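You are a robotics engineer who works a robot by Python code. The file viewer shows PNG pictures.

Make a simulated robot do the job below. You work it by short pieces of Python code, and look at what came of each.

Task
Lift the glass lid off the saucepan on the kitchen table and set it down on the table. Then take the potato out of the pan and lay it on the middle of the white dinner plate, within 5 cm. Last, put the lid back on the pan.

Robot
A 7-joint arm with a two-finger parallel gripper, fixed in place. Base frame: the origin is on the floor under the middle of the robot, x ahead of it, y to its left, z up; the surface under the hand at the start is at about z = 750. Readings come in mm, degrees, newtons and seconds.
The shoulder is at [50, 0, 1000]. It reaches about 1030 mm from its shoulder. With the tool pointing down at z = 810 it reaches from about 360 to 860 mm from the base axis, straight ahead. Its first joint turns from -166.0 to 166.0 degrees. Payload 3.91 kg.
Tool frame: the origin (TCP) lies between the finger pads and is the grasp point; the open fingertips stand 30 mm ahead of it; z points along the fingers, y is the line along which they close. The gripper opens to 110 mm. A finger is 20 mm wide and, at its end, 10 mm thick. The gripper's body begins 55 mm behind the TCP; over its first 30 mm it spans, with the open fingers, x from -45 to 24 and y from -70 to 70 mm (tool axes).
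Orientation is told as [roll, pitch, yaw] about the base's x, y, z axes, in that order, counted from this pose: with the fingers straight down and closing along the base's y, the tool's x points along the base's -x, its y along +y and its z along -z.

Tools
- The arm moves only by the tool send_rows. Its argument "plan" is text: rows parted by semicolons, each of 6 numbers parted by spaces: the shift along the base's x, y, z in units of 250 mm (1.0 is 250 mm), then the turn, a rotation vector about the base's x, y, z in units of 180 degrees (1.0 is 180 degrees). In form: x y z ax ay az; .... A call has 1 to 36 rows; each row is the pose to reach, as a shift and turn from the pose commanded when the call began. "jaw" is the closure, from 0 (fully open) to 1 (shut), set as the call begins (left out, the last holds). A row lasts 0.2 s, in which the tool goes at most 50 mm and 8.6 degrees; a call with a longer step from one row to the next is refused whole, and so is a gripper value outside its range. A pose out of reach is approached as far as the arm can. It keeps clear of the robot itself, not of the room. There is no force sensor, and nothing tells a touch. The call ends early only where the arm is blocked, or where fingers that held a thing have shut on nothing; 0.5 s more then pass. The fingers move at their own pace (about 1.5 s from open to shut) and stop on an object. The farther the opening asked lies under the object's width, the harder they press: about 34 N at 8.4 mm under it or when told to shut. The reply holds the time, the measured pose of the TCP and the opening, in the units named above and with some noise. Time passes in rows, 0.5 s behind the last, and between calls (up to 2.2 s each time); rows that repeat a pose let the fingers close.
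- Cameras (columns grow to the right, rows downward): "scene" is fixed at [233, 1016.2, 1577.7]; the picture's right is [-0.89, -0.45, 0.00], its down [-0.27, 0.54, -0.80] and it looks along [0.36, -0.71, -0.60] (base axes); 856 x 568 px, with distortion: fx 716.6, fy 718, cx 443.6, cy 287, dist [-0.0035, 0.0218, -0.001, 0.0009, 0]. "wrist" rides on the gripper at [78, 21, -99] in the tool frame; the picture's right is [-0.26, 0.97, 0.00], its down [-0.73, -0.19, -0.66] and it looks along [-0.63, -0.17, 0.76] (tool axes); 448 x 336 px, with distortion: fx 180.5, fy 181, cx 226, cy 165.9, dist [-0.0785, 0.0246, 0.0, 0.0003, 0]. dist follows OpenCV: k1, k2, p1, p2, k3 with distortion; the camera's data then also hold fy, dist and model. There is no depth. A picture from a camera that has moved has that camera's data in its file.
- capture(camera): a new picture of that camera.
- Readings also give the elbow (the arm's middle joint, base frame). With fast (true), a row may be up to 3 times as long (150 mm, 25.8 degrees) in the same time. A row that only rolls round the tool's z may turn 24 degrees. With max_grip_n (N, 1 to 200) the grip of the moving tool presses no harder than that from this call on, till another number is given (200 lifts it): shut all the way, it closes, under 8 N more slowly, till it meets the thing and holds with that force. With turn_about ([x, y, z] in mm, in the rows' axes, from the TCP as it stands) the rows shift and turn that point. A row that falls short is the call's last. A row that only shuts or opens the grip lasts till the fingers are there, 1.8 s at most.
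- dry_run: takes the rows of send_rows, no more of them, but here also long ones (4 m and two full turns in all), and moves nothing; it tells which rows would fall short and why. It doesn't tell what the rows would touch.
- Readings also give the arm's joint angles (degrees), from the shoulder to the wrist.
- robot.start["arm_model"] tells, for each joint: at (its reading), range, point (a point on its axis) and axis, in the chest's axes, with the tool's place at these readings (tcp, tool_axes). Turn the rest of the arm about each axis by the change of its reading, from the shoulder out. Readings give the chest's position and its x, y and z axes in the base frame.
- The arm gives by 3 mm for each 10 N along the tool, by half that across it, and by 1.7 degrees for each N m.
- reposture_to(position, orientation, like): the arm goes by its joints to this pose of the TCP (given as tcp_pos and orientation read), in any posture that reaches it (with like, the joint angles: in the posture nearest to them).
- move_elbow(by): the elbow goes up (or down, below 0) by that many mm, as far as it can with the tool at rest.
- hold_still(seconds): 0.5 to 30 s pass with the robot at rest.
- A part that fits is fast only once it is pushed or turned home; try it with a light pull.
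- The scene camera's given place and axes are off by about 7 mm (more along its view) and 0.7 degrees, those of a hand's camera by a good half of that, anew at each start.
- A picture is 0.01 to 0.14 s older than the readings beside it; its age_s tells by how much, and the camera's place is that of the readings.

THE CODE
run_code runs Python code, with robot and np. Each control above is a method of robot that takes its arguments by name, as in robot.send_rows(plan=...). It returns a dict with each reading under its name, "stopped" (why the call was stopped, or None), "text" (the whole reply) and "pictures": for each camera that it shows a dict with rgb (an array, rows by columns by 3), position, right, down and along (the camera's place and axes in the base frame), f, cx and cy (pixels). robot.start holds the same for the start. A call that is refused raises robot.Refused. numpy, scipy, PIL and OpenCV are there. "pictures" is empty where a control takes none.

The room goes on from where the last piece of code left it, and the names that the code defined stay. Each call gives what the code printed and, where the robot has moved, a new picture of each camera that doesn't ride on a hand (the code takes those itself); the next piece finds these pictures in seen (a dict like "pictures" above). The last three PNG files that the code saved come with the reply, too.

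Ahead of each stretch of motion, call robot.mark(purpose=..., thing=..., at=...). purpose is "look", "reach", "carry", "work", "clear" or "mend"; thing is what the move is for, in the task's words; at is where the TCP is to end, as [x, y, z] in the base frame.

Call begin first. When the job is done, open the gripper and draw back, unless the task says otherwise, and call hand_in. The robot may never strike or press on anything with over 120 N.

Request:
begin()

```text
The code runs in /workdir/runs/start0.
time: 0.0
tcp_pos: [435.6, 150.6, 1107.3]
orientation: [0.1, -0.1, -0.1]
width: 110.1
joint angles: [-20.6, -1.8, 0.8, 113.0, 0.0, 68.8, 21.4]
elbow: [76.8, 10.3, 1419.9]
chest position: [-0.3, 0.1, 999.9]
chest axes: [[1.0, 0.0, 0.0], [0.0, 1.0, 0.0], [0.0, 0.0, 1.0]]
at 0 s; pictures: scene
```

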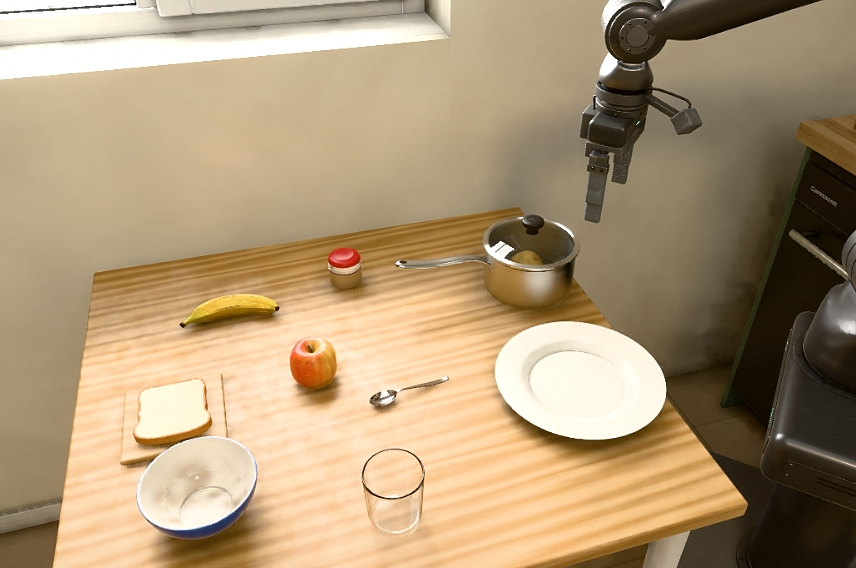

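```python
import cv2, json
from PIL import Image
print({k:(v if k!='pictures' else None) for k,v in robot.start.items()})
s=robot.capture(camera="scene"); w=robot.capture(camera="wrist")
S=s['pictures']['scene']; W=w['pictures']['wrist']
for P in (S,W): print({k:v for k,v in P.items() if k!='rgb'})
def save(P,name,box=None,z=1):
    im=Image.fromarray(P['rgb'] if isinstance(P,dict) else P)
    if box: im=im.crop(box)
    im=im.resize((int(im.width*z),int(im.height*z)),Image.LANCZOS); im.save(name)
save(S,'s.png',(380,180,620,340),5); save(W,'w.png',None,3)
```

```text
{'stopped': None, 'text': 'time: 0.0\ntcp_pos: [435.6, 150.6, 1107.3]\norientation: [0.1, -0.1, -0.1]\nwidth: 110.1\njoint angles: [-20.6, -1.8, 0.8, 113.0, 0.0, 68.8, 21.4]\nelbow: [76.8, 10.3, 1419.9]\nchest position: [-0.3, 0.1, 999.9]\nchest axes: [[1.0, 0.0, 0.0], [0.0, 1.0, 0.0], [0.0, 0.0, 1.0]]', 'time': 0.0, 'tcp_pos': [435.6, 150.6, 1107.3], 'orientation': [0.1, -0.1, -0.1], 'width': 110.1, 'joint angles': [-20.6, -1.8, 0.8, 113.0, 0.0, 68.8, 21.4], 'elbow': [76.8, 10.3, 1419.9], 'chest position': [-0.3, 0.1, 999.9], 'chest axes': [[1.0, 0.0, 0.0], [0.0, 1.0, 0.0], [0.0, 0.0, 1.0]], 'pictures': None, 'arm_model': {'at': [-20.58, -1.78, 0.83, 112.98, 0.03, 68.8, 21.4], 'range': [[-164.0, 164.0], [-84.0, 118.0], [-147.0, 147.0], [2.0, 147.0], [-164.0, 164.0], [-115.0, 115.0], [-172.0, 172.0]], 'point': [[50.0, 0.0, -179.8], [50.0, 0.0, 0.2], [46.3, -1.4, 126.2], [74.6, 9.8, 421.3], [199.0, 58.6, 411.9], [435.1, 151.1, 313.5], [435.1, 151.1, 243.5]], 'axis': [[0.0, 0.0, -1.0], [-0.3515, 0.9362, 0.0], [-0.029, -0.0109, 0.9995], [-0.365, 0.931, -0.0004], [0.868, 0.3402, -0.3617], [-0.3649, 0.9311, 0.0], [-0.0001, 0.0, -1.0]], 'slides': [False, False, False, False, False, False, False], 'tcp': [435.1,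 151.1, 108.5], 'tool_axes': [[-1.0, 0.0, 0.0001], [0.0, 1.0, 0.0], [-0.0001, 0.0, -1.0]]}}
{'position': array([ 233. , 1016.2, 1577.7]), 'right': array([-0.8905, -0.4549,  0.    ]), 'down': array([-0.2742,  0.5369, -0.7979]), 'along': array([ 0.363 , -0.7105, -0.6028]), 'f': 716.6, 'cx': 443.6, 'cy': 287.0, 'fy': 718.0, 'dist': array([-0.0035,  0.0218, -0.001 ,  0.0009,  0.    ]), 'model': 'radial', 'age_s': 0.102}
{'position': array([ 357.2,  173.6, 1205.6]), 'right': array([2.571e-01, 9.664e-01, 7.000e-04]), 'down': array([ 0.7299, -0.1946,  0.6553]), 'along': array([ 0.6334, -0.168 , -0.7553]), 'f': 180.5, 'cx': 226.0, 'cy': 165.9, 'fy': 181.0, 'dist': array([-0.0785,  0.0246,  0.    ,  0.0003,  0.    ]), 'model': 'radial', 'age_s': 0.034}
at 0 s; pictures: s.png, w.png
```

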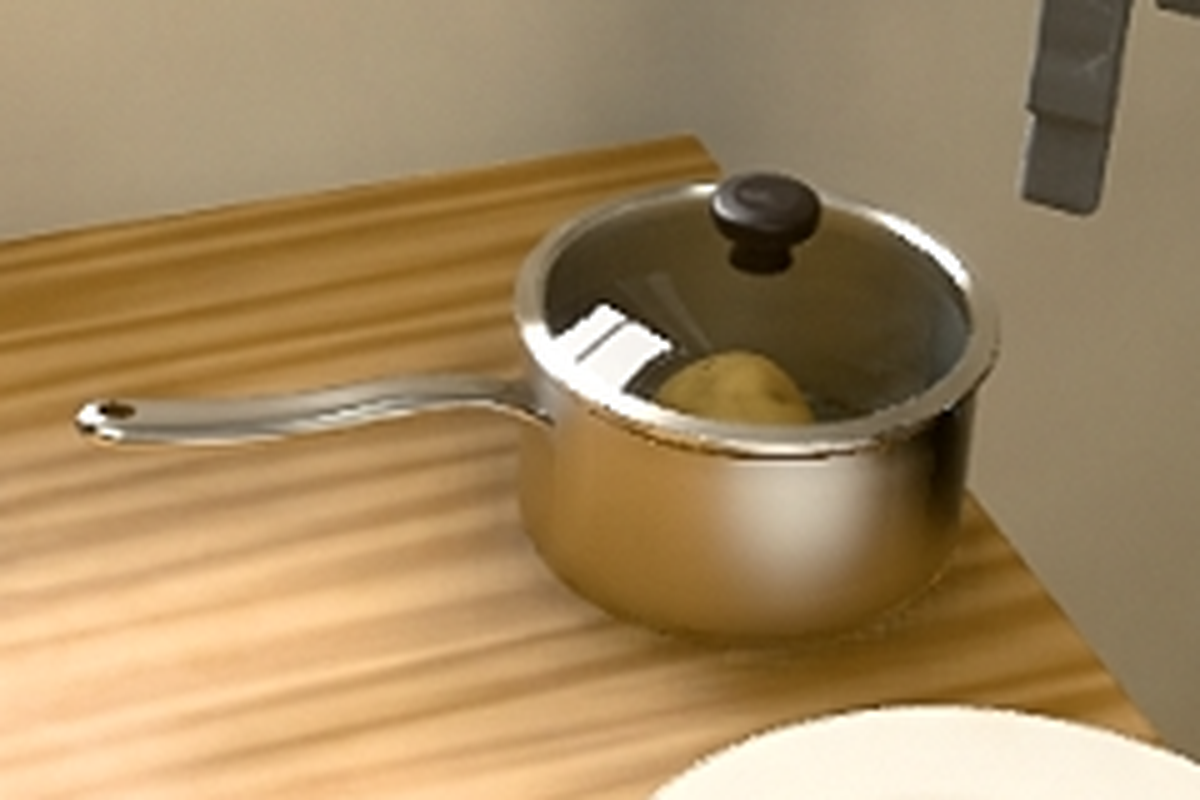

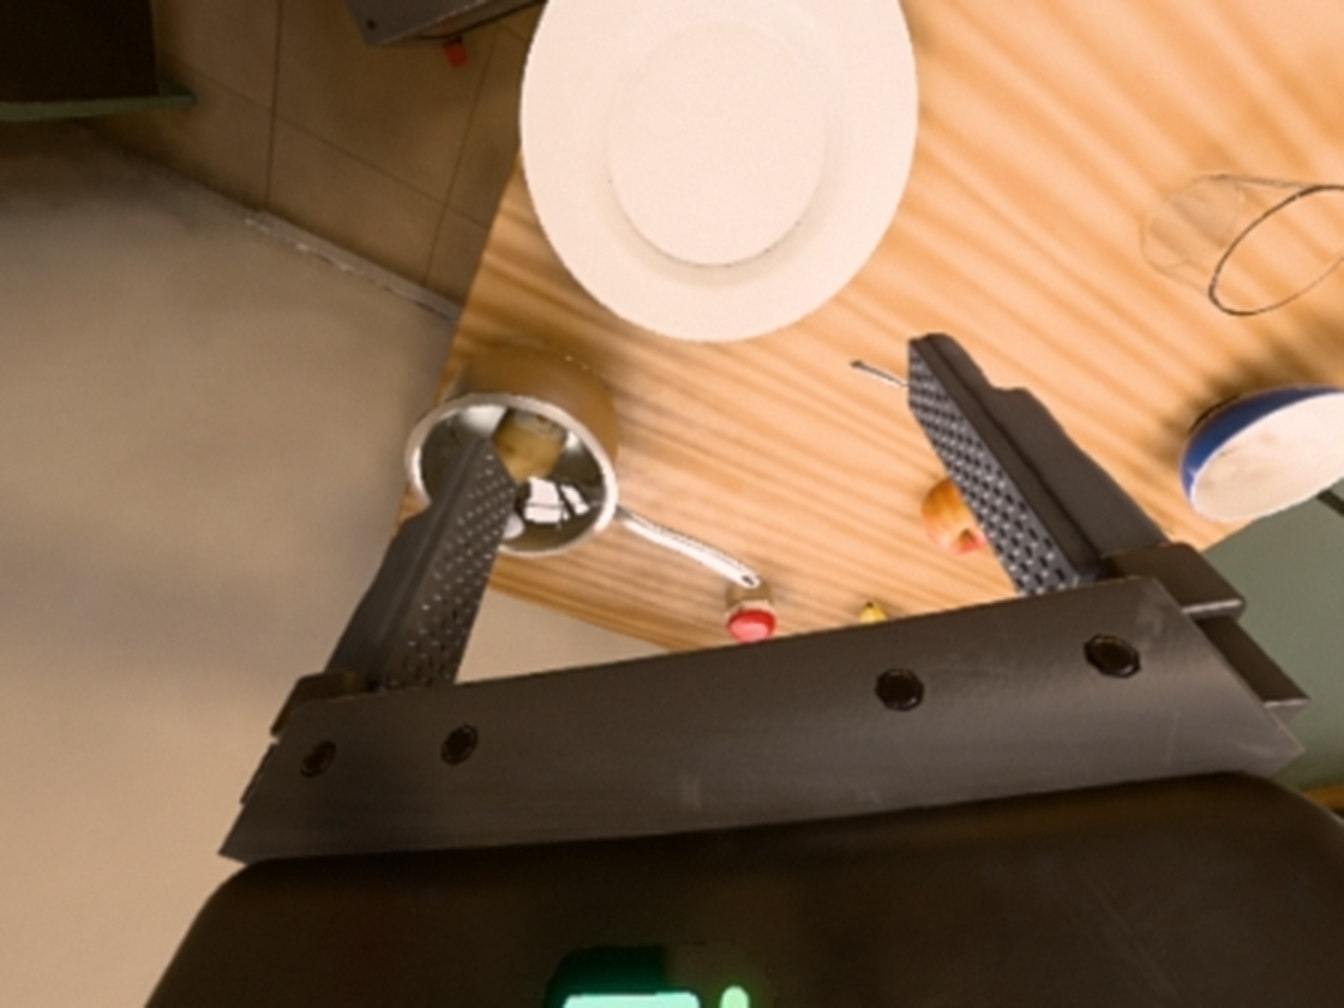

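```python
def K(P): return np.array([[P['f'],0,P['cx']],[0,P['fy'],P['cy']],[0,0,1.]])
def Rm(P): return np.array([P['right'],P['down'],P['along']])
def ray(P,u,v):
    n=cv2.undistortPointsIter(np.array([[[u,v]]],float),K(P),np.array(P['dist']),None,None,(3,100,1e-9))[0,0]
    d=Rm(P).T@np.array([n[0],n[1],1]); return d/np.linalg.norm(d)
def onz(P,u,v,z):
    d=ray(P,u,v); o=np.array(P['position']); return o+d*(z-o[2])/d[2]
def proj(P,X):
    X=np.atleast_2d(np.array(X,float)); c=(X-P['position'])@Rm(P).T
    return cv2.projectPoints(c,np.zeros(3),np.zeros(3),K(P),np.array(P['dist']))[0][:,0]
def tri(*obs):
    A=np.zeros((3,3));b=np.zeros(3)
    for P,u,v in obs:
        d=ray(P,u,v);M=np.eye(3)-np.outer(d,d);A+=M;b+=M@P['position']
    X=np.linalg.solve(A,b)
    return X.round(1),[ (proj(P,X)[0]-[u,v]).round(1) for P,u,v in obs]
def c5(x,y): return (380+(x+.5)/5-.5,180+(y+.5)/5-.5)
def w3(x,y): return ((x+.5)/3-.5,(y+.5)/3-.5)
print('handle hole',tri((S,*c5(117,410)),(W,*w3(748,579))))
print('jar top',tri((S,344,256),(W,*w3(751,626))))
print('spoon end',tri((S,448,378),(W,*w3(853,364))))
print('apple stem',tri((S,309,348),(W,*w3(964,540))))
print('plate c',tri((S,572,381),(W,*w3(718,146))))
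print('corners',[onz(S,*p,750).round() for p in [(520,207),(95,273),(746,503)]])
print('knob',[onz(S,*c5(765,195),z).round() for z in (860,880,900)])
save(S,'s.png',(470,300,700,460),5); save(W,'w.png',(120,100,270,220),8)
save(S,'s2.png',(560,60,720,240),5)
print(proj(S,[[435.6,150.6+55,1077.3],[435.6,150.6-55,1077.3]]))
```

```text
handle hole (array([763.2, 135.3, 859.4]), [array([-0.3, -0.5]), array([ 0. , -0.3])])
jar top (array([900.5, 118.8, 817. ]), [array([-0., -0.]), array([-0.,  0.])])
spoon end (array([610.3, 267.6, 762.9]), [array([-1.6, -1.4]), array([-0.1, -1.3])])
apple stem (array([809.9, 358.4, 818.1]), [array([-0.7, -1.1]), array([ 0. , -0.7])])
plate c (array([421.6, 186.6, 764.4]), [array([2.4, 0.9]), array([0.6, 2. ])])
corners [array([ 714., -302.,  750.]), array([1363.,  313.,  750.]), array([140., 289., 750.])]
knob [array([612., -98., 860.]), array([602., -67., 880.]), array([591., -36., 900.])]
[[585.58336303 217.86575106]
 [609.69801237 181.86278366]]
at 0 s; pictures: s.png, w.png, s2.png
```

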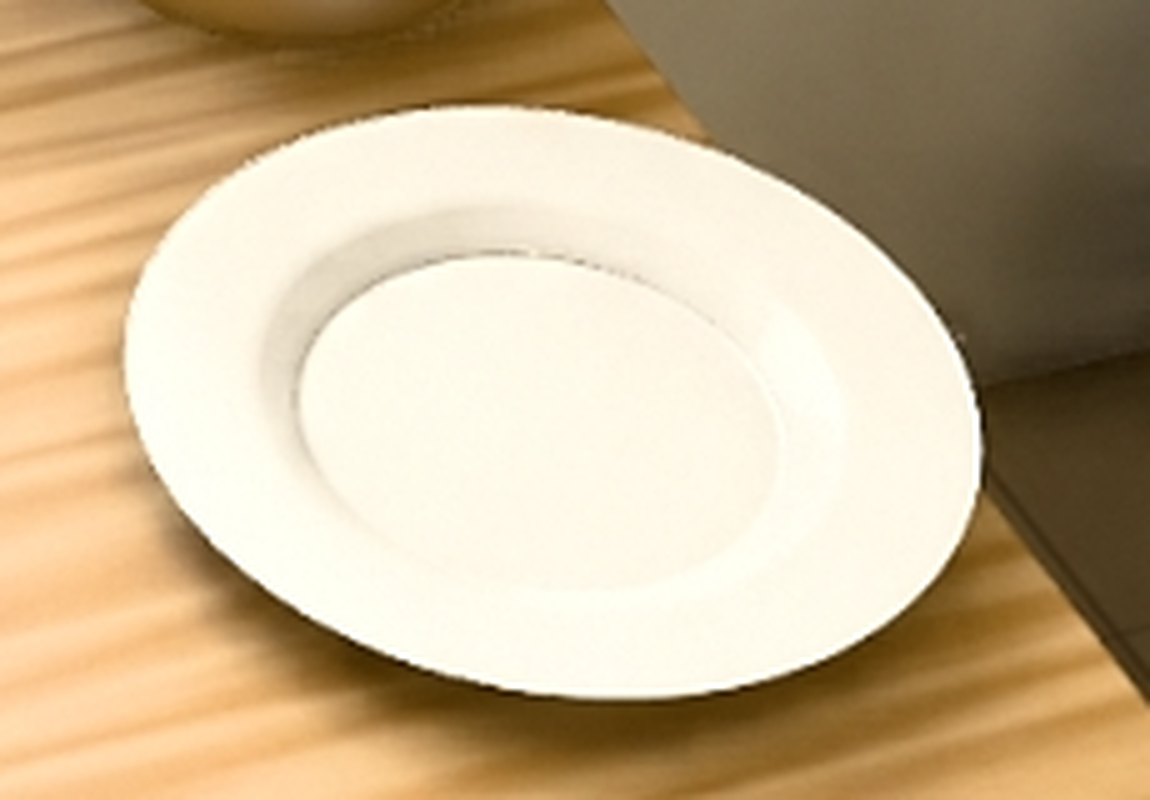

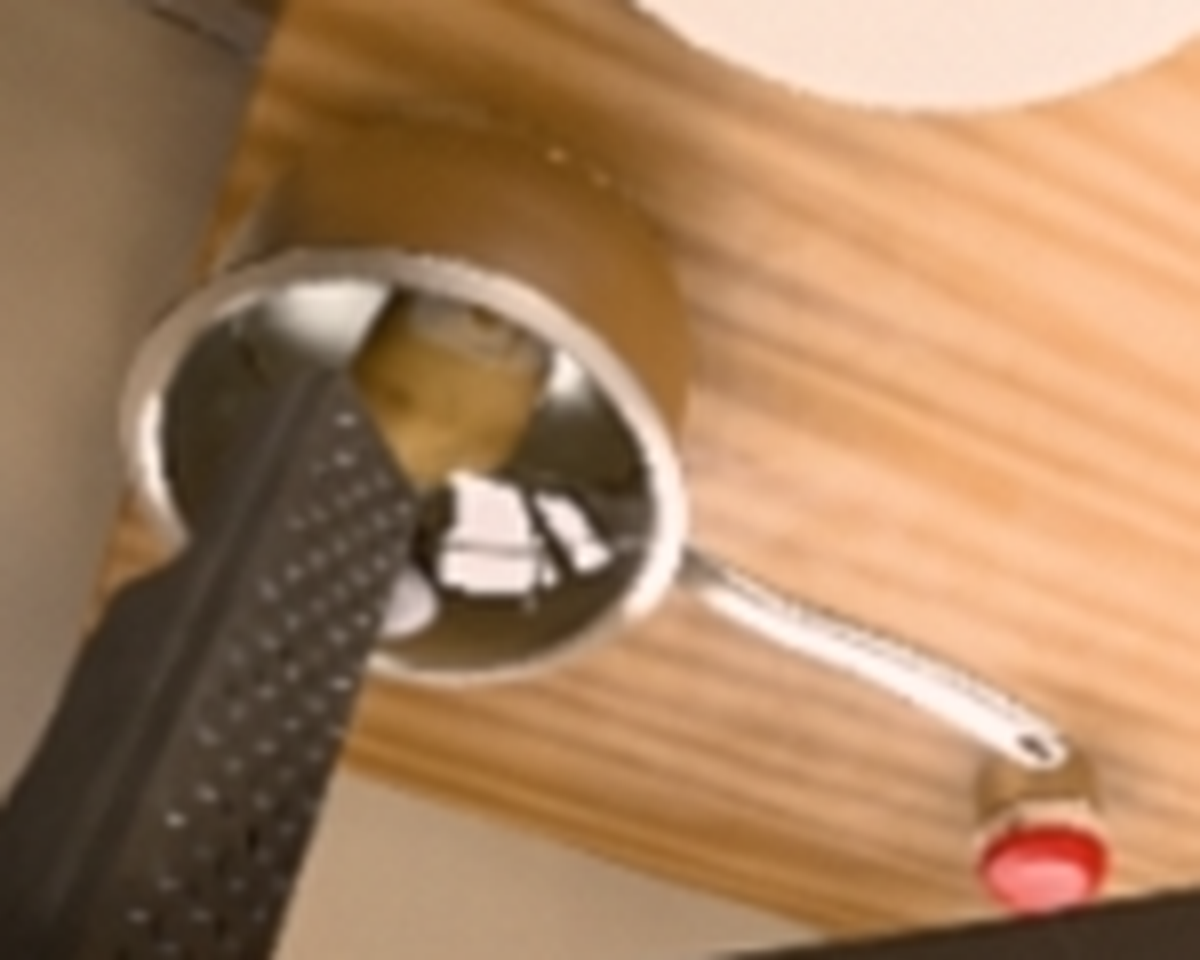

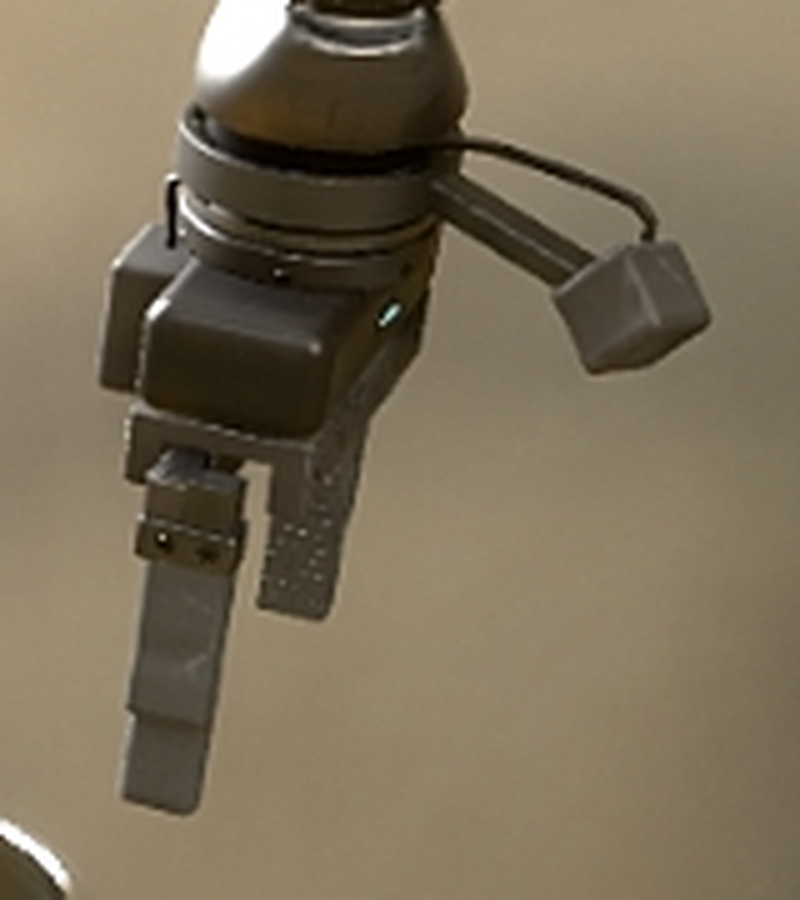

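```python
from scipy.spatial.transform import Rotation as Rot
from scipy.optimize import least_squares
R0=np.diag([-1.,1,-1])
def toolR(o): return Rot.from_euler('xyz',o,degrees=True).as_matrix()@R0
def tag(r,cam):
    P=dict(r['pictures'][cam]); P['tcp']=np.array(r['tcp_pos']); P['R']=toolR(r['orientation']); P['cam']=cam; P['width']=r['width']; return P
print(s.keys(), s['text'])
S=tag(s,'scene');W=tag(w,'wrist')
def tp(P,x): return P['tcp']+np.array(x)@P['R'].T
print(proj(W,tp(W,[[10,55,30],[-10,55,30],[10,-55,30],[-10,-55,30],[10,65,30]]))*3+1)
save(W,'w.png',(280,95,380,205),9)
```

```text
dict_keys(['stopped', 'text', 'taken', 'pictures']) taken
Traceback (most recent call last):
  File "code3", line 9, in <module>
    S=tag(s,'scene');W=tag(w,'wrist')
  File "code3", line 7, in tag
    P=dict(r['pictures'][cam]); P['tcp']=np.array(r['tcp_pos']); P['R']=toolR(r['orientation']); P['cam']=cam; P['width']=r['width']; return P
                                                  ~^^^^^^^^^^^
KeyError: 'tcp_pos'
at 0 s; pictures: none, as the robot has not moved
```

```python
last=robot.start
def tag(P,cam,r=None):
    r=r or last
    P=dict(P); P['tcp']=np.array(r['tcp_pos']); P['R']=toolR(r['orientation']); P['cam']=cam; P['width']=r['width']; return P
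S=tag(S,'scene');W=tag(W,'wrist')
def tp(P,x): return P['tcp']+np.array(x)@P['R'].T
print(proj(W,tp(W,[[10,55,30],[-10,55,30],[10,-55,30],[-10,-55,30],[10,65,30]]))*3+1)
save(W,'w.png',(280,95,380,205),9)
for i in range(5):
    p=robot.capture(camera='wrist')['pictures']['wrist']; print(p['position'],p['along'],p['right'])
```

```text
[[870.78752444 339.28648445]
 [873.55834431 405.57991169]
 [477.31787992 431.92540612]
 [508.43350683 484.21923748]
 [910.78600871 330.37727392]]
[ 357.2  173.6 1205.6] [ 0.6334 -0.168  -0.7553] [2.571e-01 9.664e-01 7.000e-04]
[ 357.2  173.6 1205.6] [ 0.6334 -0.168  -0.7553] [2.571e-01 9.664e-01 7.000e-04]
[ 357.2  173.6 1205.6] [ 0.6334 -0.168  -0.7553] [2.571e-01 9.664e-01 7.000e-04]
[ 357.2  173.6 1205.6] [ 0.6334 -0.168  -0.7553] [2.571e-01 9.664e-01 7.000e-04]
[ 357.2  173.6 1205.6] [ 0.6334 -0.168  -0.7553] [2.571e-01 9.664e-01 7.000e-04]
at 0 s; pictures: w.png
```

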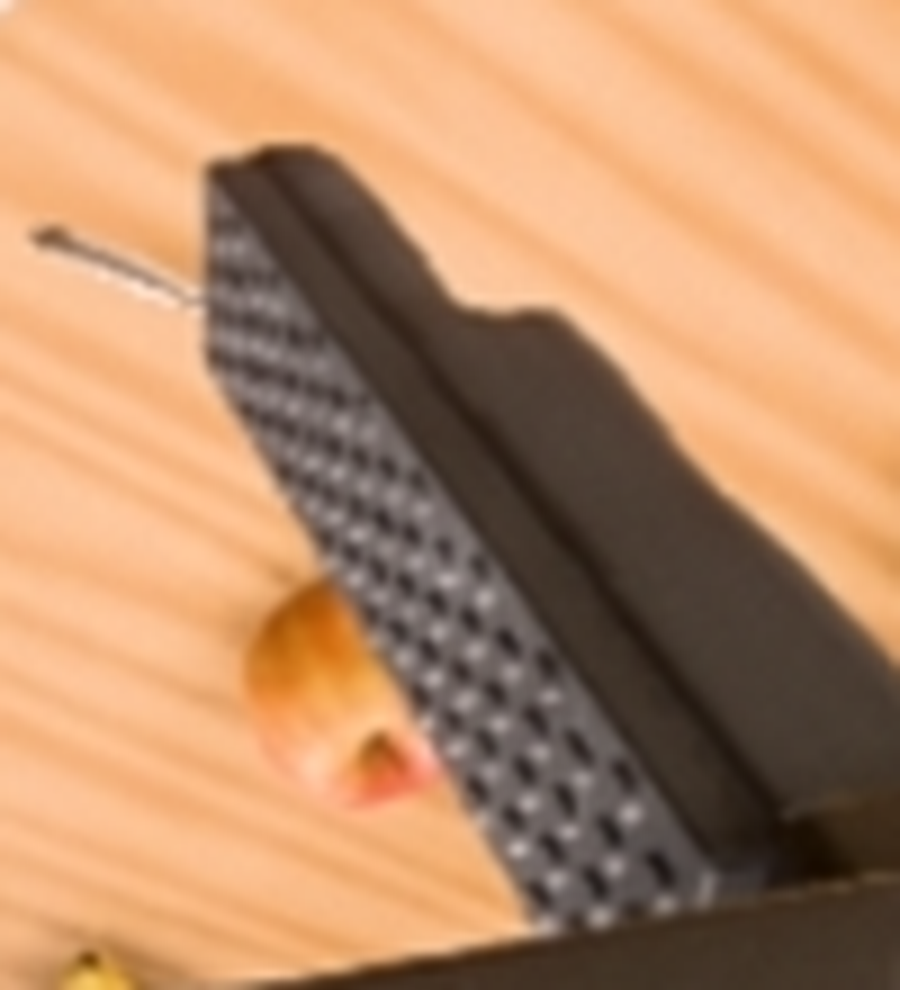

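```python
def cr(x0,y0,z): return lambda pts: np.array([(x0+(x+.5)/z-.5,y0+(y+.5)/z-.5) for x,y in pts])
def corr(P,c):
    e=c[:6] if P['cam']=='scene' else c[6:12]
    R=Rm(P); Q=dict(P); Q['position']=P['position']+R.T@e[:3]
    R2=Rot.from_rotvec(np.radians(e[3:])).as_matrix()@R
    Q['right'],Q['down'],Q['along']=R2; return Q
known=[(S,tp(S,[0,65,30]),cr(560,60,5)([(160,806)])[0],0.7),(S,tp(S,[0,-55,30]),cr(560,60,5)([(293,613)])[0],0.7),
 (W,tp(W,[10,55,30]),(302.7,112.9),1.2),(W,tp(W,[-10,55,30]),(302.6,134.8),1.2),(W,tp(W,[10,-55,30]),(162.4,146.1),1.5),(W,tp(W,[-10,-55,30]),(171.4,161.4),1.2)]
cs=cr(380,180,5); cw=cr(120,100,8); cp=cr(470,300,5); c3=cr(0,0,3)
points={'hole':[(S,cs([(117,410)])[0]),(W,cw([(1035,745)])[0])],
 'spoon':[(S,(448,378)),(W,cr(280,95,9)([(32,236)])[0])],
 'jar':[(S,(344,256)),(W,cw([(1043,878)])[0])]}
circles={'rim':([590,-40,850,88],[(S,cs([(515,300),(535,247),(590,207),(660,186),(700,181),(850,199),(920,230),(975,275),(999,330),(975,390),(920,427),(850,450),(770,455),(680,444),(600,412),(540,365)])),
   (W,cw([(120,420),(145,340),(220,280),(320,248),(430,256),(530,290),(620,370),(675,460),(686,530),(655,605),(570,660),(460,686),(380,675),(145,510)]))]),
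 'plate':([420,187,775,135],[(S,cp([(124,350),(160,245),(260,160),(380,115),(480,105),(600,115),(720,148),(850,220),(950,330),(983,450),(940,580),(820,668),(640,699),(480,682),(320,622),(200,528)])),
   (W,c3([(521,110),(545,5),(535,205),(590,285),(650,328),(715,341),(790,322),(860,265),(905,180),(918,100),(900,5)]))]),
 'well':([420,187,757,75],[(S,cp([(298,400),(330,325),(410,272),(510,253),(620,270),(720,325),(783,430),(760,520),(680,580),(330,485)])),(W,c3([(608,150),(630,215),(680,258),(725,265),(780,243),(820,185),(828,130),(725,20)]))])}
def bundle(verbose=True):
    pn=list(points);cn=list(circles)
    x0=np.concatenate([np.zeros(12)]+[tri(*[(P,*uv) for P,uv in points[n]])[0] for n in pn]+[circles[n][0] for n in cn]).astype(float)
    th=np.linspace(0,2*np.pi,361)
    def res(x,det=False):
        c=x[:12]; out={'prior':c/np.array([6,6,10,.5,.5,.5,3.5,3.5,6,.35,.35,.35])}
        out['known']=np.concatenate([(proj(corr(P,c),X)[0]-uv)/sg for P,X,uv,sg in known])
        i=12
        for n in pn:
            out[n]=np.concatenate([(proj(corr(P,c),x[i:i+3])[0]-uv)/0.7 for P,uv in points[n]]); i+=3
        for n in cn:
            cx,cy,cz,r=x[i:i+4];i+=4; o=[]
            for P,uvs in circles[n][1]:
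                Q=corr(P,c)
                n_=cv2.undistortPointsIter(np.array(uvs,float)[:,None],K(Q),np.array(Q['dist']),None,None,(3,50,1e-9))[:,0]
                d=np.c_[n_,np.ones(len(n_))]@Rm(Q); X=Q['position']+d*((cz-Q['position'][2])/d[:,2])[:,None]
                a=np.arctan2(X[:,1]-cy,X[:,0]-cx)
                f=lambda a: proj(Q,np.c_[cx+r*np.cos(a),cy+r*np.sin(a),np.full(len(a),cz)])
                p=f(a);t=f(a+.01)-f(a-.01);t/=np.linalg.norm(t,axis=1)[:,None]
                dd=uvs-p;o.append((dd[:,0]*t[:,1]-dd[:,1]*t[:,0])/0.7)
            out[n]=np.concatenate(o)
        return out if det else np.concatenate(list(out.values()))
    sol=least_squares(res,x0,diff_step=None,x_scale=1); x=sol.x; sd=np.sqrt(np.diag(np.linalg.inv(sol.jac.T@sol.jac)))
    o=res(x,True); R={'c':x[:12]}; i=12
    print('cam',x[:12].round(2),'known',o['known'].round(1))
    for n in pn+cn:
        k=3 if n in pn else 4; R[n]=x[i:i+k]; print(n,R[n].round(1),'sd',sd[i:i+k].round(1),'rms',np.sqrt((o[n]**2).mean()).round(2)); i+=k
    return R
B=bundle()
Sc=corr(S,B['c'])
for z in (870,880,890,900): print(z,onz(Sc,*c5(765,195),z).round())
def topdown(P,z=750,x0=100,x1=1100,y0=-350,y1=650):
    xs=np.arange(x1,x0,-1.);ys=np.arange(y1,y0,-1.);X,Y=np.meshgrid(xs,ys,indexing='ij')
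    uv=proj(P,np.c_[X.ravel(),Y.ravel(),np.full(X.size,z)]).reshape(*X.shape,2).astype(np.float32)
    im=cv2.remap(P['rgb'],uv[...,0],uv[...,1],cv2.INTER_CUBIC)
    for x in range(x0,x1,100): cv2.line(im,(0,x1-x),(2000,x1-x),(0,0,255),1);cv2.putText(im,'x%d'%x,(0,x1-x-2),0,.5,(0,0,255))
    for y in range(-300,y1,100): cv2.line(im,(y1-y,0),(y1-y,2000),(0,0,255),1);cv2.putText(im,'y%d'%y,(y1-y,15),0,.5,(0,0,255))
    for n in ('rim','plate'): cv2.circle(im,(int(y1-B[n][1]),int(x1-B[n][0])),int(B[n][3]),(0,255,0),1)
    cv2.line(im,(int(y1-B['rim'][1]),int(x1-B['rim'][0])),(int(y1-B['hole'][1]),int(x1-B['hole'][0])),(0,255,0),2)
    return im
save(topdown(Sc),'top.png')
```

```text
cam [-3.37  0.78  0.39  0.12  0.37  0.7  -5.63 -1.72  8.59 -0.02  0.07 -0.12] known [-0.4  0.2  0.2 -0.6 -0.5 -1.  -0.5  0.3 -0.4 -1.   1.   1.3]
hole [782.5 125.7 840.4] sd [4.3 3.1 4.2] rms 0.36
spoon [621.3 260.5 744.5] sd [2.8 2.4 4.6] rms 0.16
jar [924.8 108.6 796.3] sd [6.1 4.  5.3] rms 0.3
rim [610.3 -50.9 834.2  91. ] sd [2.6 3.5 3.7 0.9] rms 0.56
plate [425.7 177.9 770.5 135.1] sd [1.4 1.7 3.6 1.2] rms 0.75
well [426.9 178.8 753.   77.6] sd [1.4 1.7 3.8 0.8] rms 0.61
870 [618. -74. 870.]
880 [613. -58. 880.]
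890 [607. -43. 890.]
900 [602. -27. 900.]
at 0 s; pictures: top.png
```

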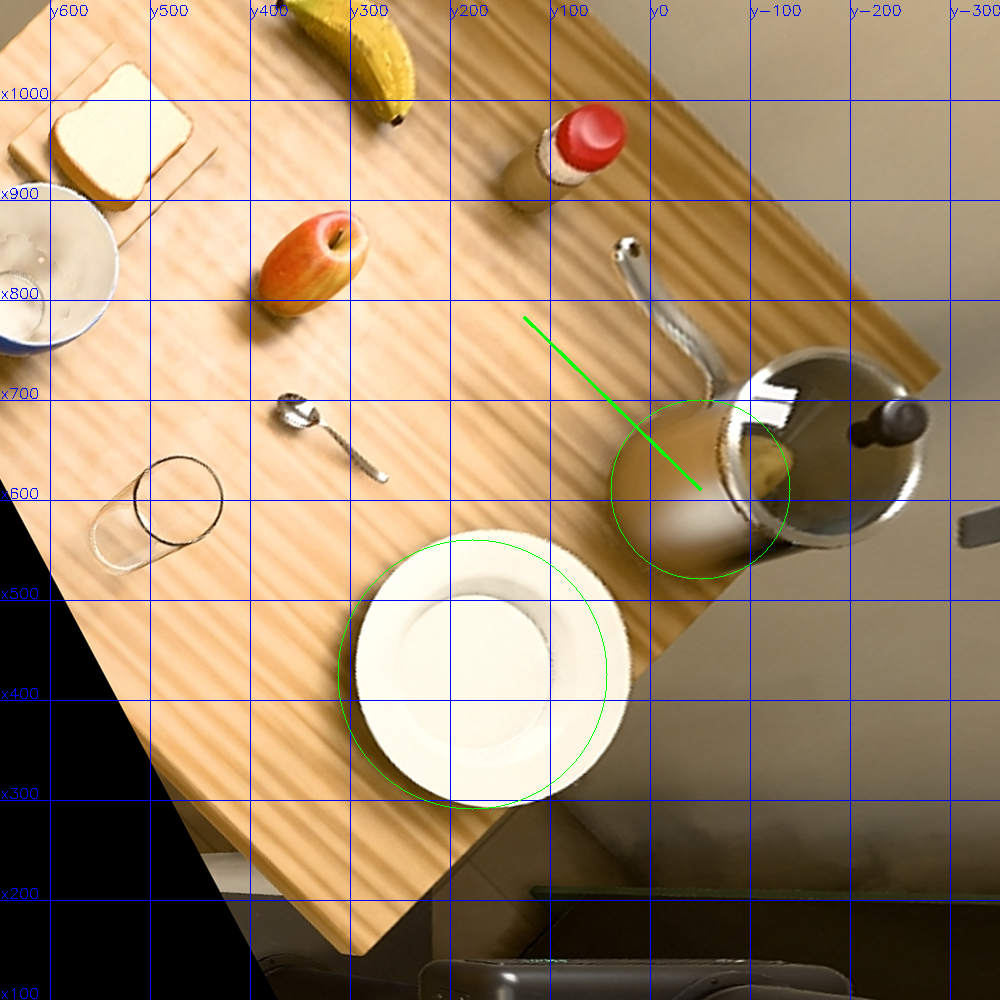

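```python
cmd={'p':np.array([435.3,150.9,1108.0]),'yaw':0.0}
def mkpath(wps,vmax=42,acc=14,blend=35,vend=None):
    # wps: list of (x,y,z,yaw); rounded corners, trapezoid speed (mm per row)
    P=[np.r_[cmd['p'],cmd['yaw']]]+[np.array(w,float) for w in wps]
    Wt=np.array([1,1,1,5.5]); L=lambda d: max(np.linalg.norm(d[:3]),abs(d[3])*5.5)
    pts=[P[0]]
    for i in range(1,len(P)-1):
        a,b,c=P[i-1],P[i],P[i+1]; bl=blend[i-1] if hasattr(blend,'__len__') else blend
        r1=min(bl/L(b-a),.5 if i>1 else .9);r2=min(bl/L(c-b),.5 if i<len(P)-2 else .9)
        s_,e_=b+(a-b)*r1,b+(c-b)*r2
        for t in np.linspace(0,1,15): pts.append((1-t)**2*s_+2*t*(1-t)*b+t*t*e_)
    pts.append(P[-1]); pts=np.array(pts)
    s=np.r_[0,np.cumsum([L(d) for d in np.diff(pts,axis=0)])]; T=s[-1]
    dec=vend or acc
    ss=np.linspace(0,T,2001); mid=(ss[1:]+ss[:-1])/2
    v=np.minimum(vmax,np.minimum(np.sqrt(2*acc*mid),np.sqrt(2*dec*(T-mid)))); tt=np.r_[0,np.cumsum(np.diff(ss)/v)]
    n=int(np.ceil(tt[-1])); sk=np.interp(np.linspace(0,tt[-1],n+1)[1:],tt,ss)
    return np.array([np.interp(sk,s,pts[:,j]) for j in range(4)]).T
def plan_of(rows):
    return '; '.join('%.5f %.5f %.5f 0 0 %.5f'%(*((r[:3]-cmd['p'])/250),(r[3]-cmd['yaw'])/180) for r in rows)
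def go(wps,**kw):
    global last
    pk={k:kw.pop(k) for k in ('vmax','acc','blend','vend') if k in kw}
    rows=mkpath(wps,**pk); r=robot.send_rows(plan=plan_of(rows),**kw); last=r
    cmd['p']=rows[-1,:3].copy();cmd['yaw']=rows[-1,3]
    print(len(rows),'rows',r['stopped'],r['text']); return r
def grip(jaw,**kw):
    global last
    last=robot.send_rows(plan='0 0 0 0 0 0',jaw=jaw,**kw); print(last['stopped'],last['text']); return last
def snap(cam,n=4):
    ps=[robot.capture(camera=cam)['pictures'][cam] for i in range(n)]
    P=tag(ps[-1],cam); P['rgb']=np.mean([p['rgb'] for p in ps],0).round().astype(np.uint8); return P
print(robot.dry_run(plan=plan_of(np.array([[607,-48,970,-25],[825,-30,940,-25],[825,-30,795,-25.]])))['text'])
robot.mark(purpose='reach',thing='glass lid',at=[607,-48,965])
r=go([(600,-40,1040,-25),(607,-48,965,-25)],blend=70,jaw=0.3)
S1=snap('scene');W1=snap('wrist')
save(W1,'w.png',None,3); save(S1,'s.png',(460,130,620,320),6)
```

```text
every row is in reach
11 rows None time: 2.6
tcp_pos: [606.9, -47.6, 964.8]
orientation: [0.2, 0.0, -24.9]
width: 77.0
joint angles: [-3.4, 24.6, -10.8, 100.7, 5.6, 55.1, 15.2]
elbow: [259.2, 4.8, 1367.7]
joints allow a turn about the tool's z of: [200.0, -240.0]
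chest position: [-0.2, 0.1, 999.9]
chest axes: [[1.0, 0.0, -0.0001], [0.0, 1.0, 0.0], [0.0001, 0.0, 1.0]]
at 3 s; pictures: scene, w.png, s.png
```

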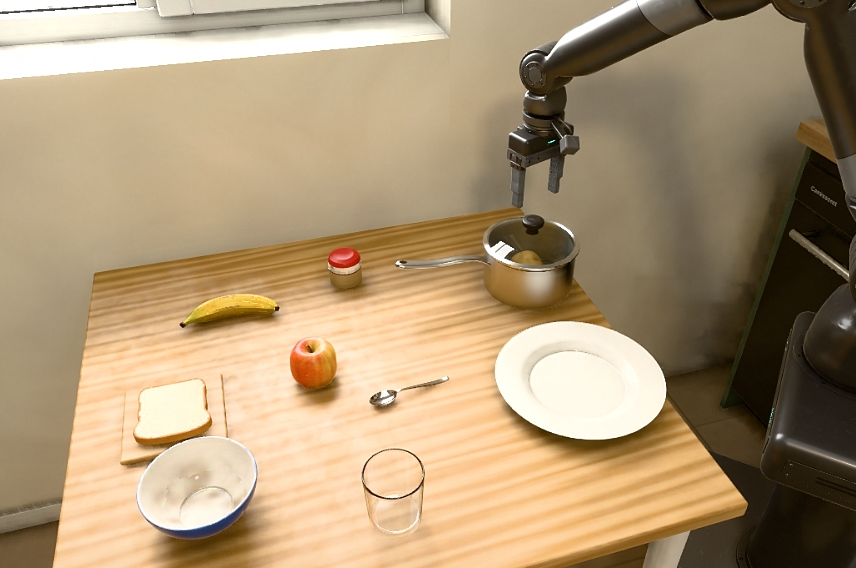

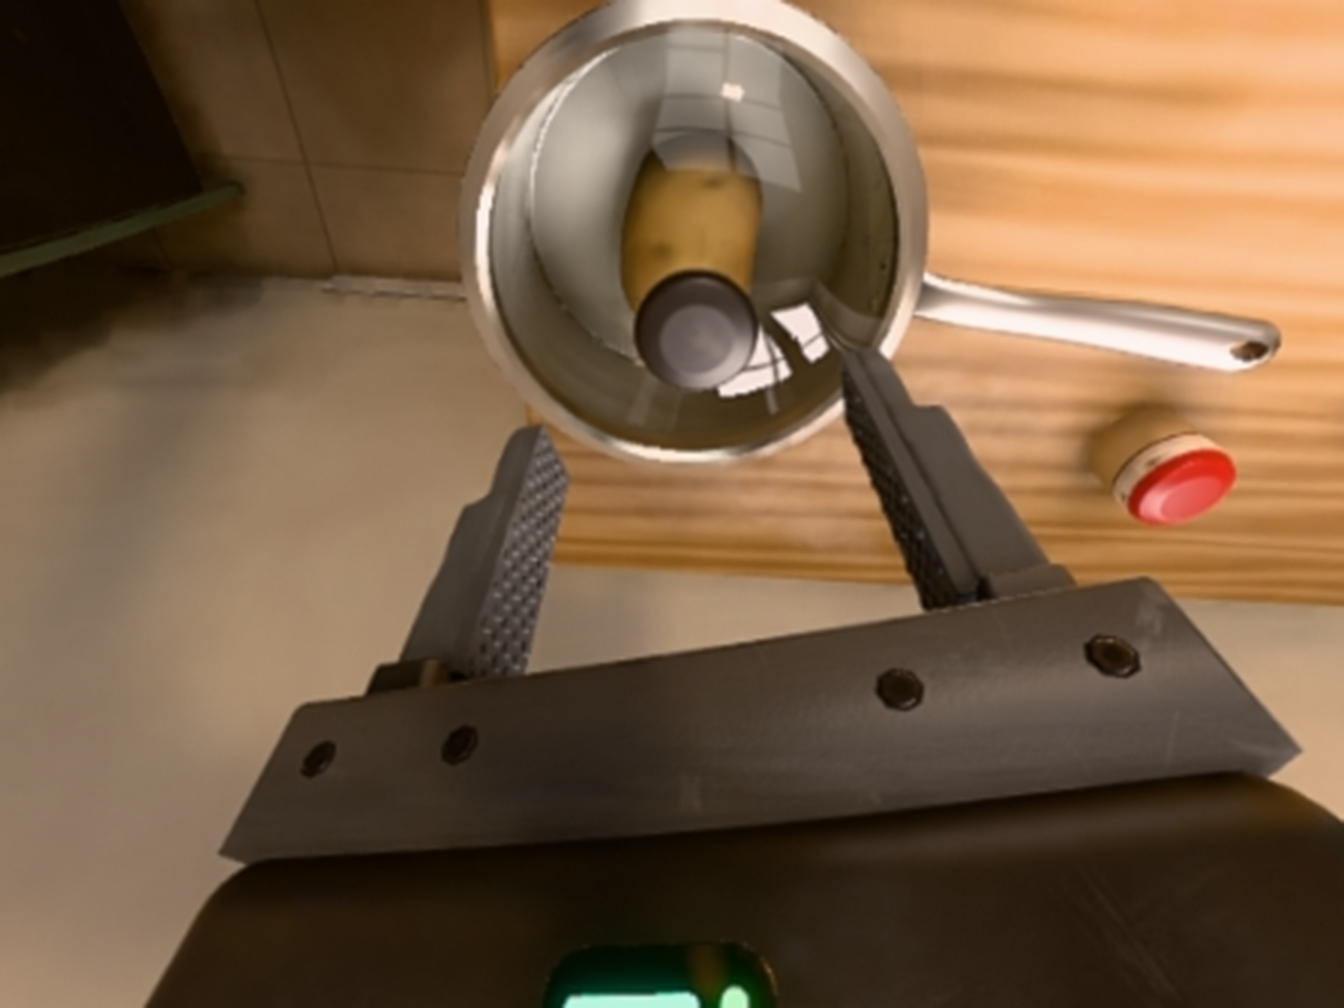

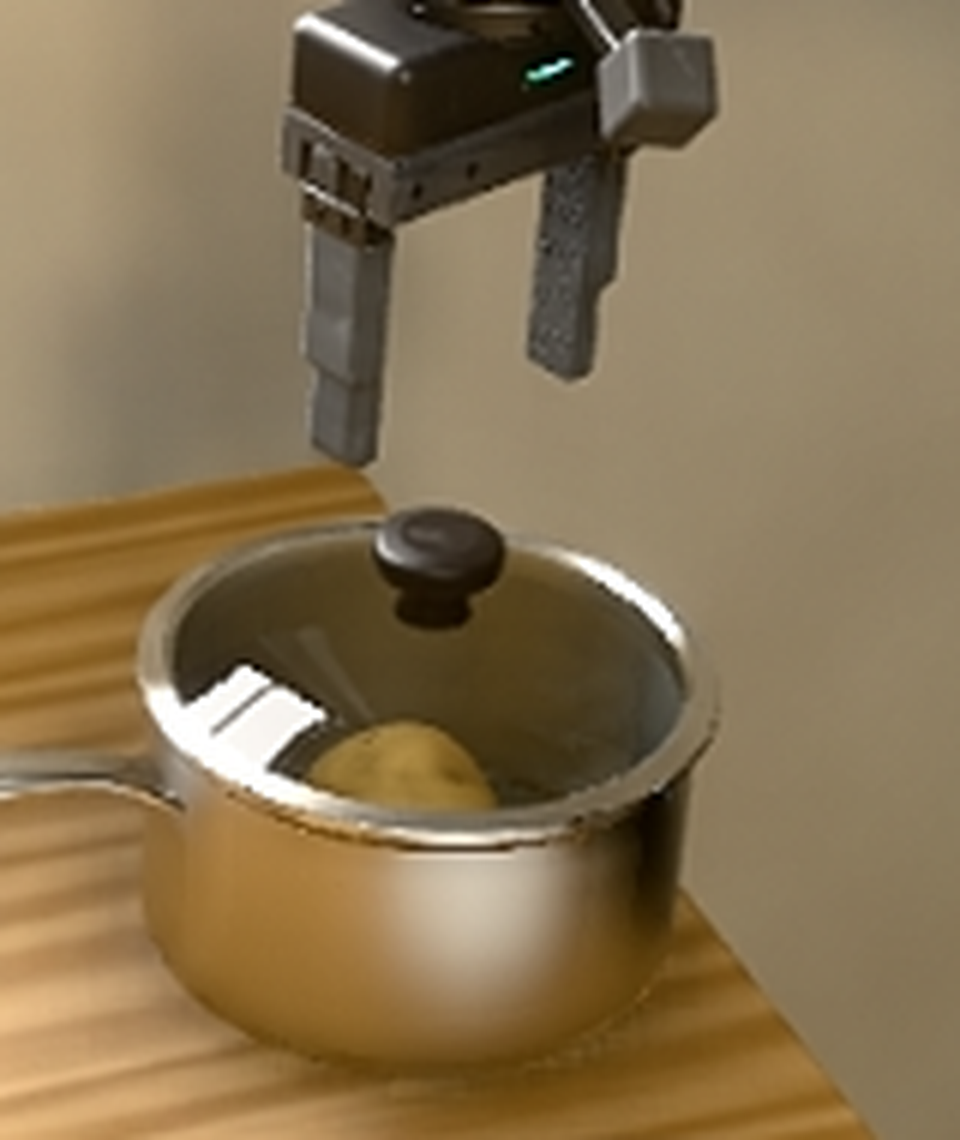

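```python
c6=cr(460,130,6)
known+=[(S1,tp(S1,[10,48.5,30]),c6([(356,467)])[0],0.7),(S1,tp(S1,[-10,48.5,30]),c6([(309,446)])[0],0.7),
 (S1,tp(S1,[10,-38.5,30]),c6([(570,382)])[0],0.7),(S1,tp(S1,[-10,-38.5,30]),c6([(527,357)])[0],0.7),
 (W1,tp(W1,[10,-38.5,30]),c3([(543,427)])[0],1.2),(W1,tp(W1,[-10,-38.5,30]),c3([(570,478)])[0],1.2)]
points['hole'].append((W1,c3([(1249,350)])[0]))
points['jar'].append((W1,c3([(1188,491)])[0]))
circles['rim'][1].append((W1,c3([(459,230),(470,160),(505,88),(560,30),(820,25),(880,95),(915,165),(929,230),(915,310),(800,441),(745,461),(690,465),(620,457),(560,427),(505,370),(470,300)])))
circles['knob']=([607,-48,880,20],[(W1,c3([(635,330),(650,290),(697,270),(742,288),(759,330),(742,372),(697,391),(652,372)])),(S1,c6([(372,550),(506,553),(385,527),(493,528)]))])
points['knobtop']=[(W1,c3([(697,340)])[0]),(S1,c6([(439,535)])[0])]
B=bundle(); Sc=corr(S1,B['c']);Wc=corr(W1,B['c'])
kx,ky=B['rim'][:2]
def over(P,items,box,z,name):
    im=Image.fromarray(P['rgb']).crop(box); im=np.array(im.resize((im.width*z,im.height*z),Image.LANCZOS))
    for (x,y,h,r) in items:
        a=np.linspace(0,2*np.pi,60); uv=proj(P,np.c_[x+r*np.cos(a),y+r*np.sin(a),np.full(60,h)])
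        for u,v in uv: cv2.circle(im,(int((u+.5-box[0])*z),int((v+.5-box[1])*z)),1,(0,255,0),-1)
    Image.fromarray(im).save(name)
its=[B['rim'],B['knob'],(kx,ky,860,11),(kx,ky,752,84)]
over(Sc,its,(470,200,590,320),8,'s.png'); over(Wc,its,(140,0,320,170),6,'w.png')
print('back edge',[onz(Wc,*c3([p])[0],750).round() for p in [(560,564),(900,584),(1300,604)]],[onz(Sc,*p,750).round() for p in [(520,207),(400,226),(300,241)]])
print('potato',[onz(Wc,*c3([p])[0],778).round() for p in [(622,250),(760,225),(700,135),(675,320)]])
```

```text
cam [-3.82  2.86 11.5  -0.14  0.24  0.56 -4.22 -2.53  9.5   0.2   0.21 -0.18] known [-0.2  1.   0.3 -0.1 -1.3 -1.2 -1.1  0.3 -1.5 -0.8 -0.2  1.5 -0.7  0.3
 -0.5 -1.4  0.  -0.8 -0.9 -1.1  0.9 -1.7  1.5  0.1]
hole [778.9 125.3 845.3] sd [1.5 1.2 1.5] rms 0.38
spoon [620.  259.  750.2] sd [1.9 1.9 2.8] rms 0.13
jar [917.1 110.4 804.5] sd [2.2 1.5 1.9] rms 0.36
knobtop [606.5 -46.1 890.5] sd [1.  1.1 2. ] rms 0.15
rim [606.9 -47.1 840.6  89.7] sd [0.6 0.6 1.  0.4] rms 0.89
plate [426.7 177.9 775.3 133.6] sd [1.  1.2 1.8 0.7] rms 0.8
well [427.8 178.9 758.3  76.7] sd [1.  1.2 2.  0.5] rms 0.63
knob [606.4 -46.  886.2  20.5] sd [0.7 0.8 1.6 0.3] rms 0.42
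back edge [array([ 740., -295.,  750.]), array([950., -88., 750.]), array([1243.,  202.,  750.])] [array([ 727., -299.,  750.]), array([ 923., -104.,  750.]), array([1077.,   44.,  750.])]
potato [array([589., -75., 778.]), array([623., -16., 778.]), array([575., -15., 778.]), array([633., -78., 778.])]
at 3 s; pictures: s.png, w.png
```

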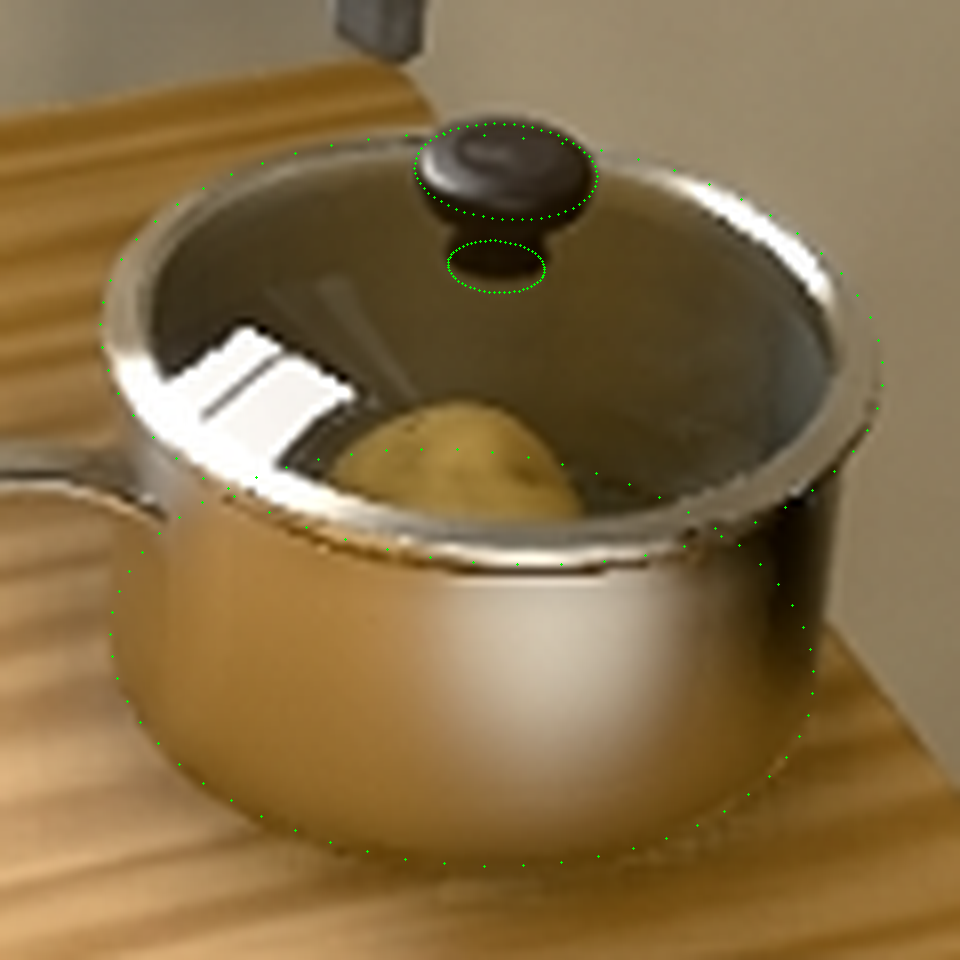

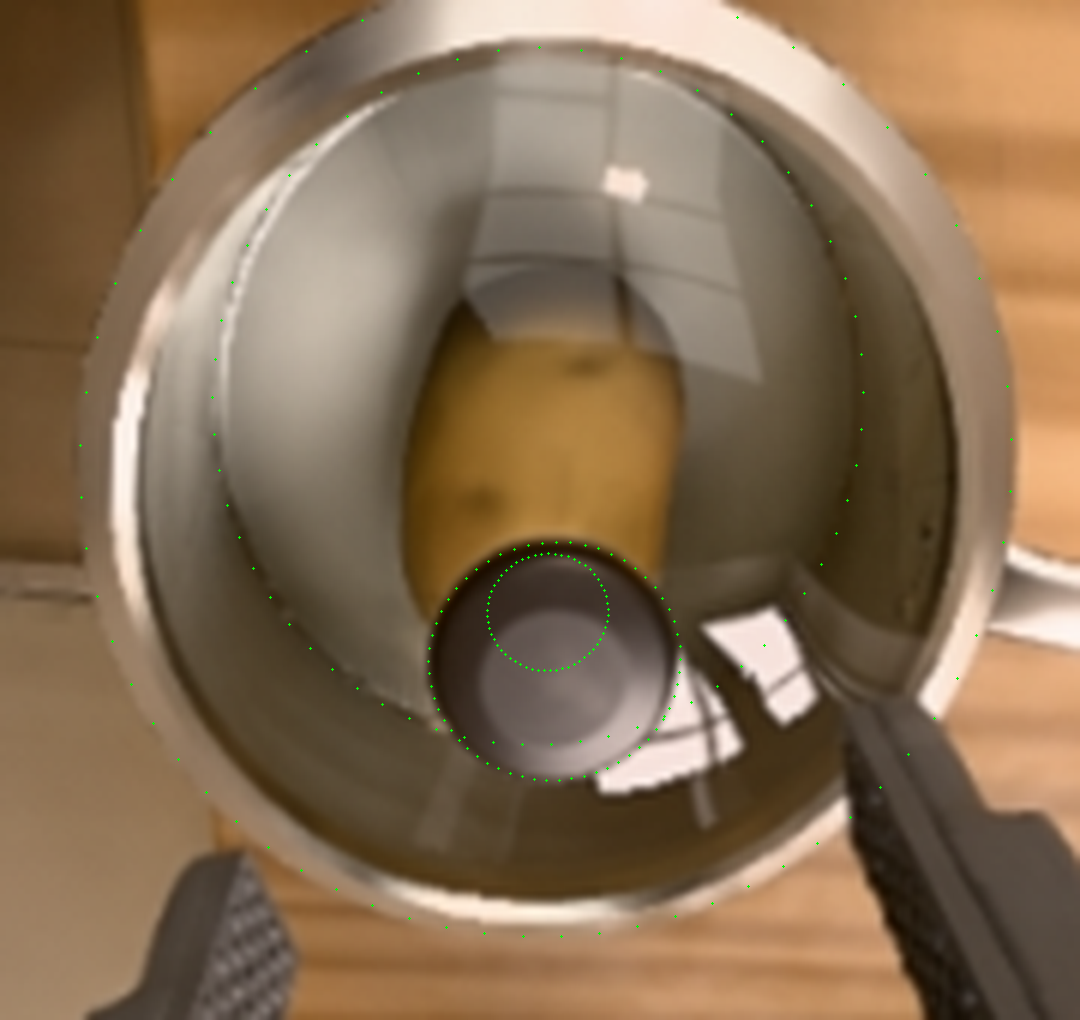

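```python
robot.mark(purpose='reach',thing='glass lid',at=[606.5,-46.8,898])
r=go([(606.5,-46.8,898,-25)],acc=10)
S2a=snap('scene');W2a=snap('wrist')
r=grip(1.0)
S2=snap('scene');W2=snap('wrist')
save(W2a,'wa.png',None,2);save(W2,'w.png',None,3); save(S2,'s.png',(460,130,620,320),6)
```

```text
6 rows None time: 4.1
tcp_pos: [606.7, -45.9, 898.4]
orientation: [0.2, 0.0, -24.8]
width: 77.0
joint angles: [-3.0, 29.4, -9.9, 104.0, 6.8, 47.0, 14.5]
elbow: [290.0, 4.7, 1348.3]
joints allow a turn about the tool's z of: [200.0, -240.0]
chest position: [-0.2, 0.1, 999.9]
chest axes: [[1.0, 0.0, -0.0001], [0.0, 1.0, 0.0], [0.0001, 0.0, 1.0]]
None time: 5.8
tcp_pos: [606.1, -46.2, 899.2]
orientation: [0.1, -0.2, -24.8]
width: 40.2
joint angles: [-3.1, 29.3, -10.0, 103.9, 6.6, 47.2, 14.6]
elbow: [290.0, 4.7, 1348.3]
joints allow a turn about the tool's z of: [200.0, -240.0]
chest position: [-0.3, 0.1, 999.9]
chest axes: [[1.0, 0.0, 0.0], [0.0, 1.0, 0.0], [0.0, 0.0, 1.0]]
at 6 s; pictures: scene, wa.png, w.png, s.png
```

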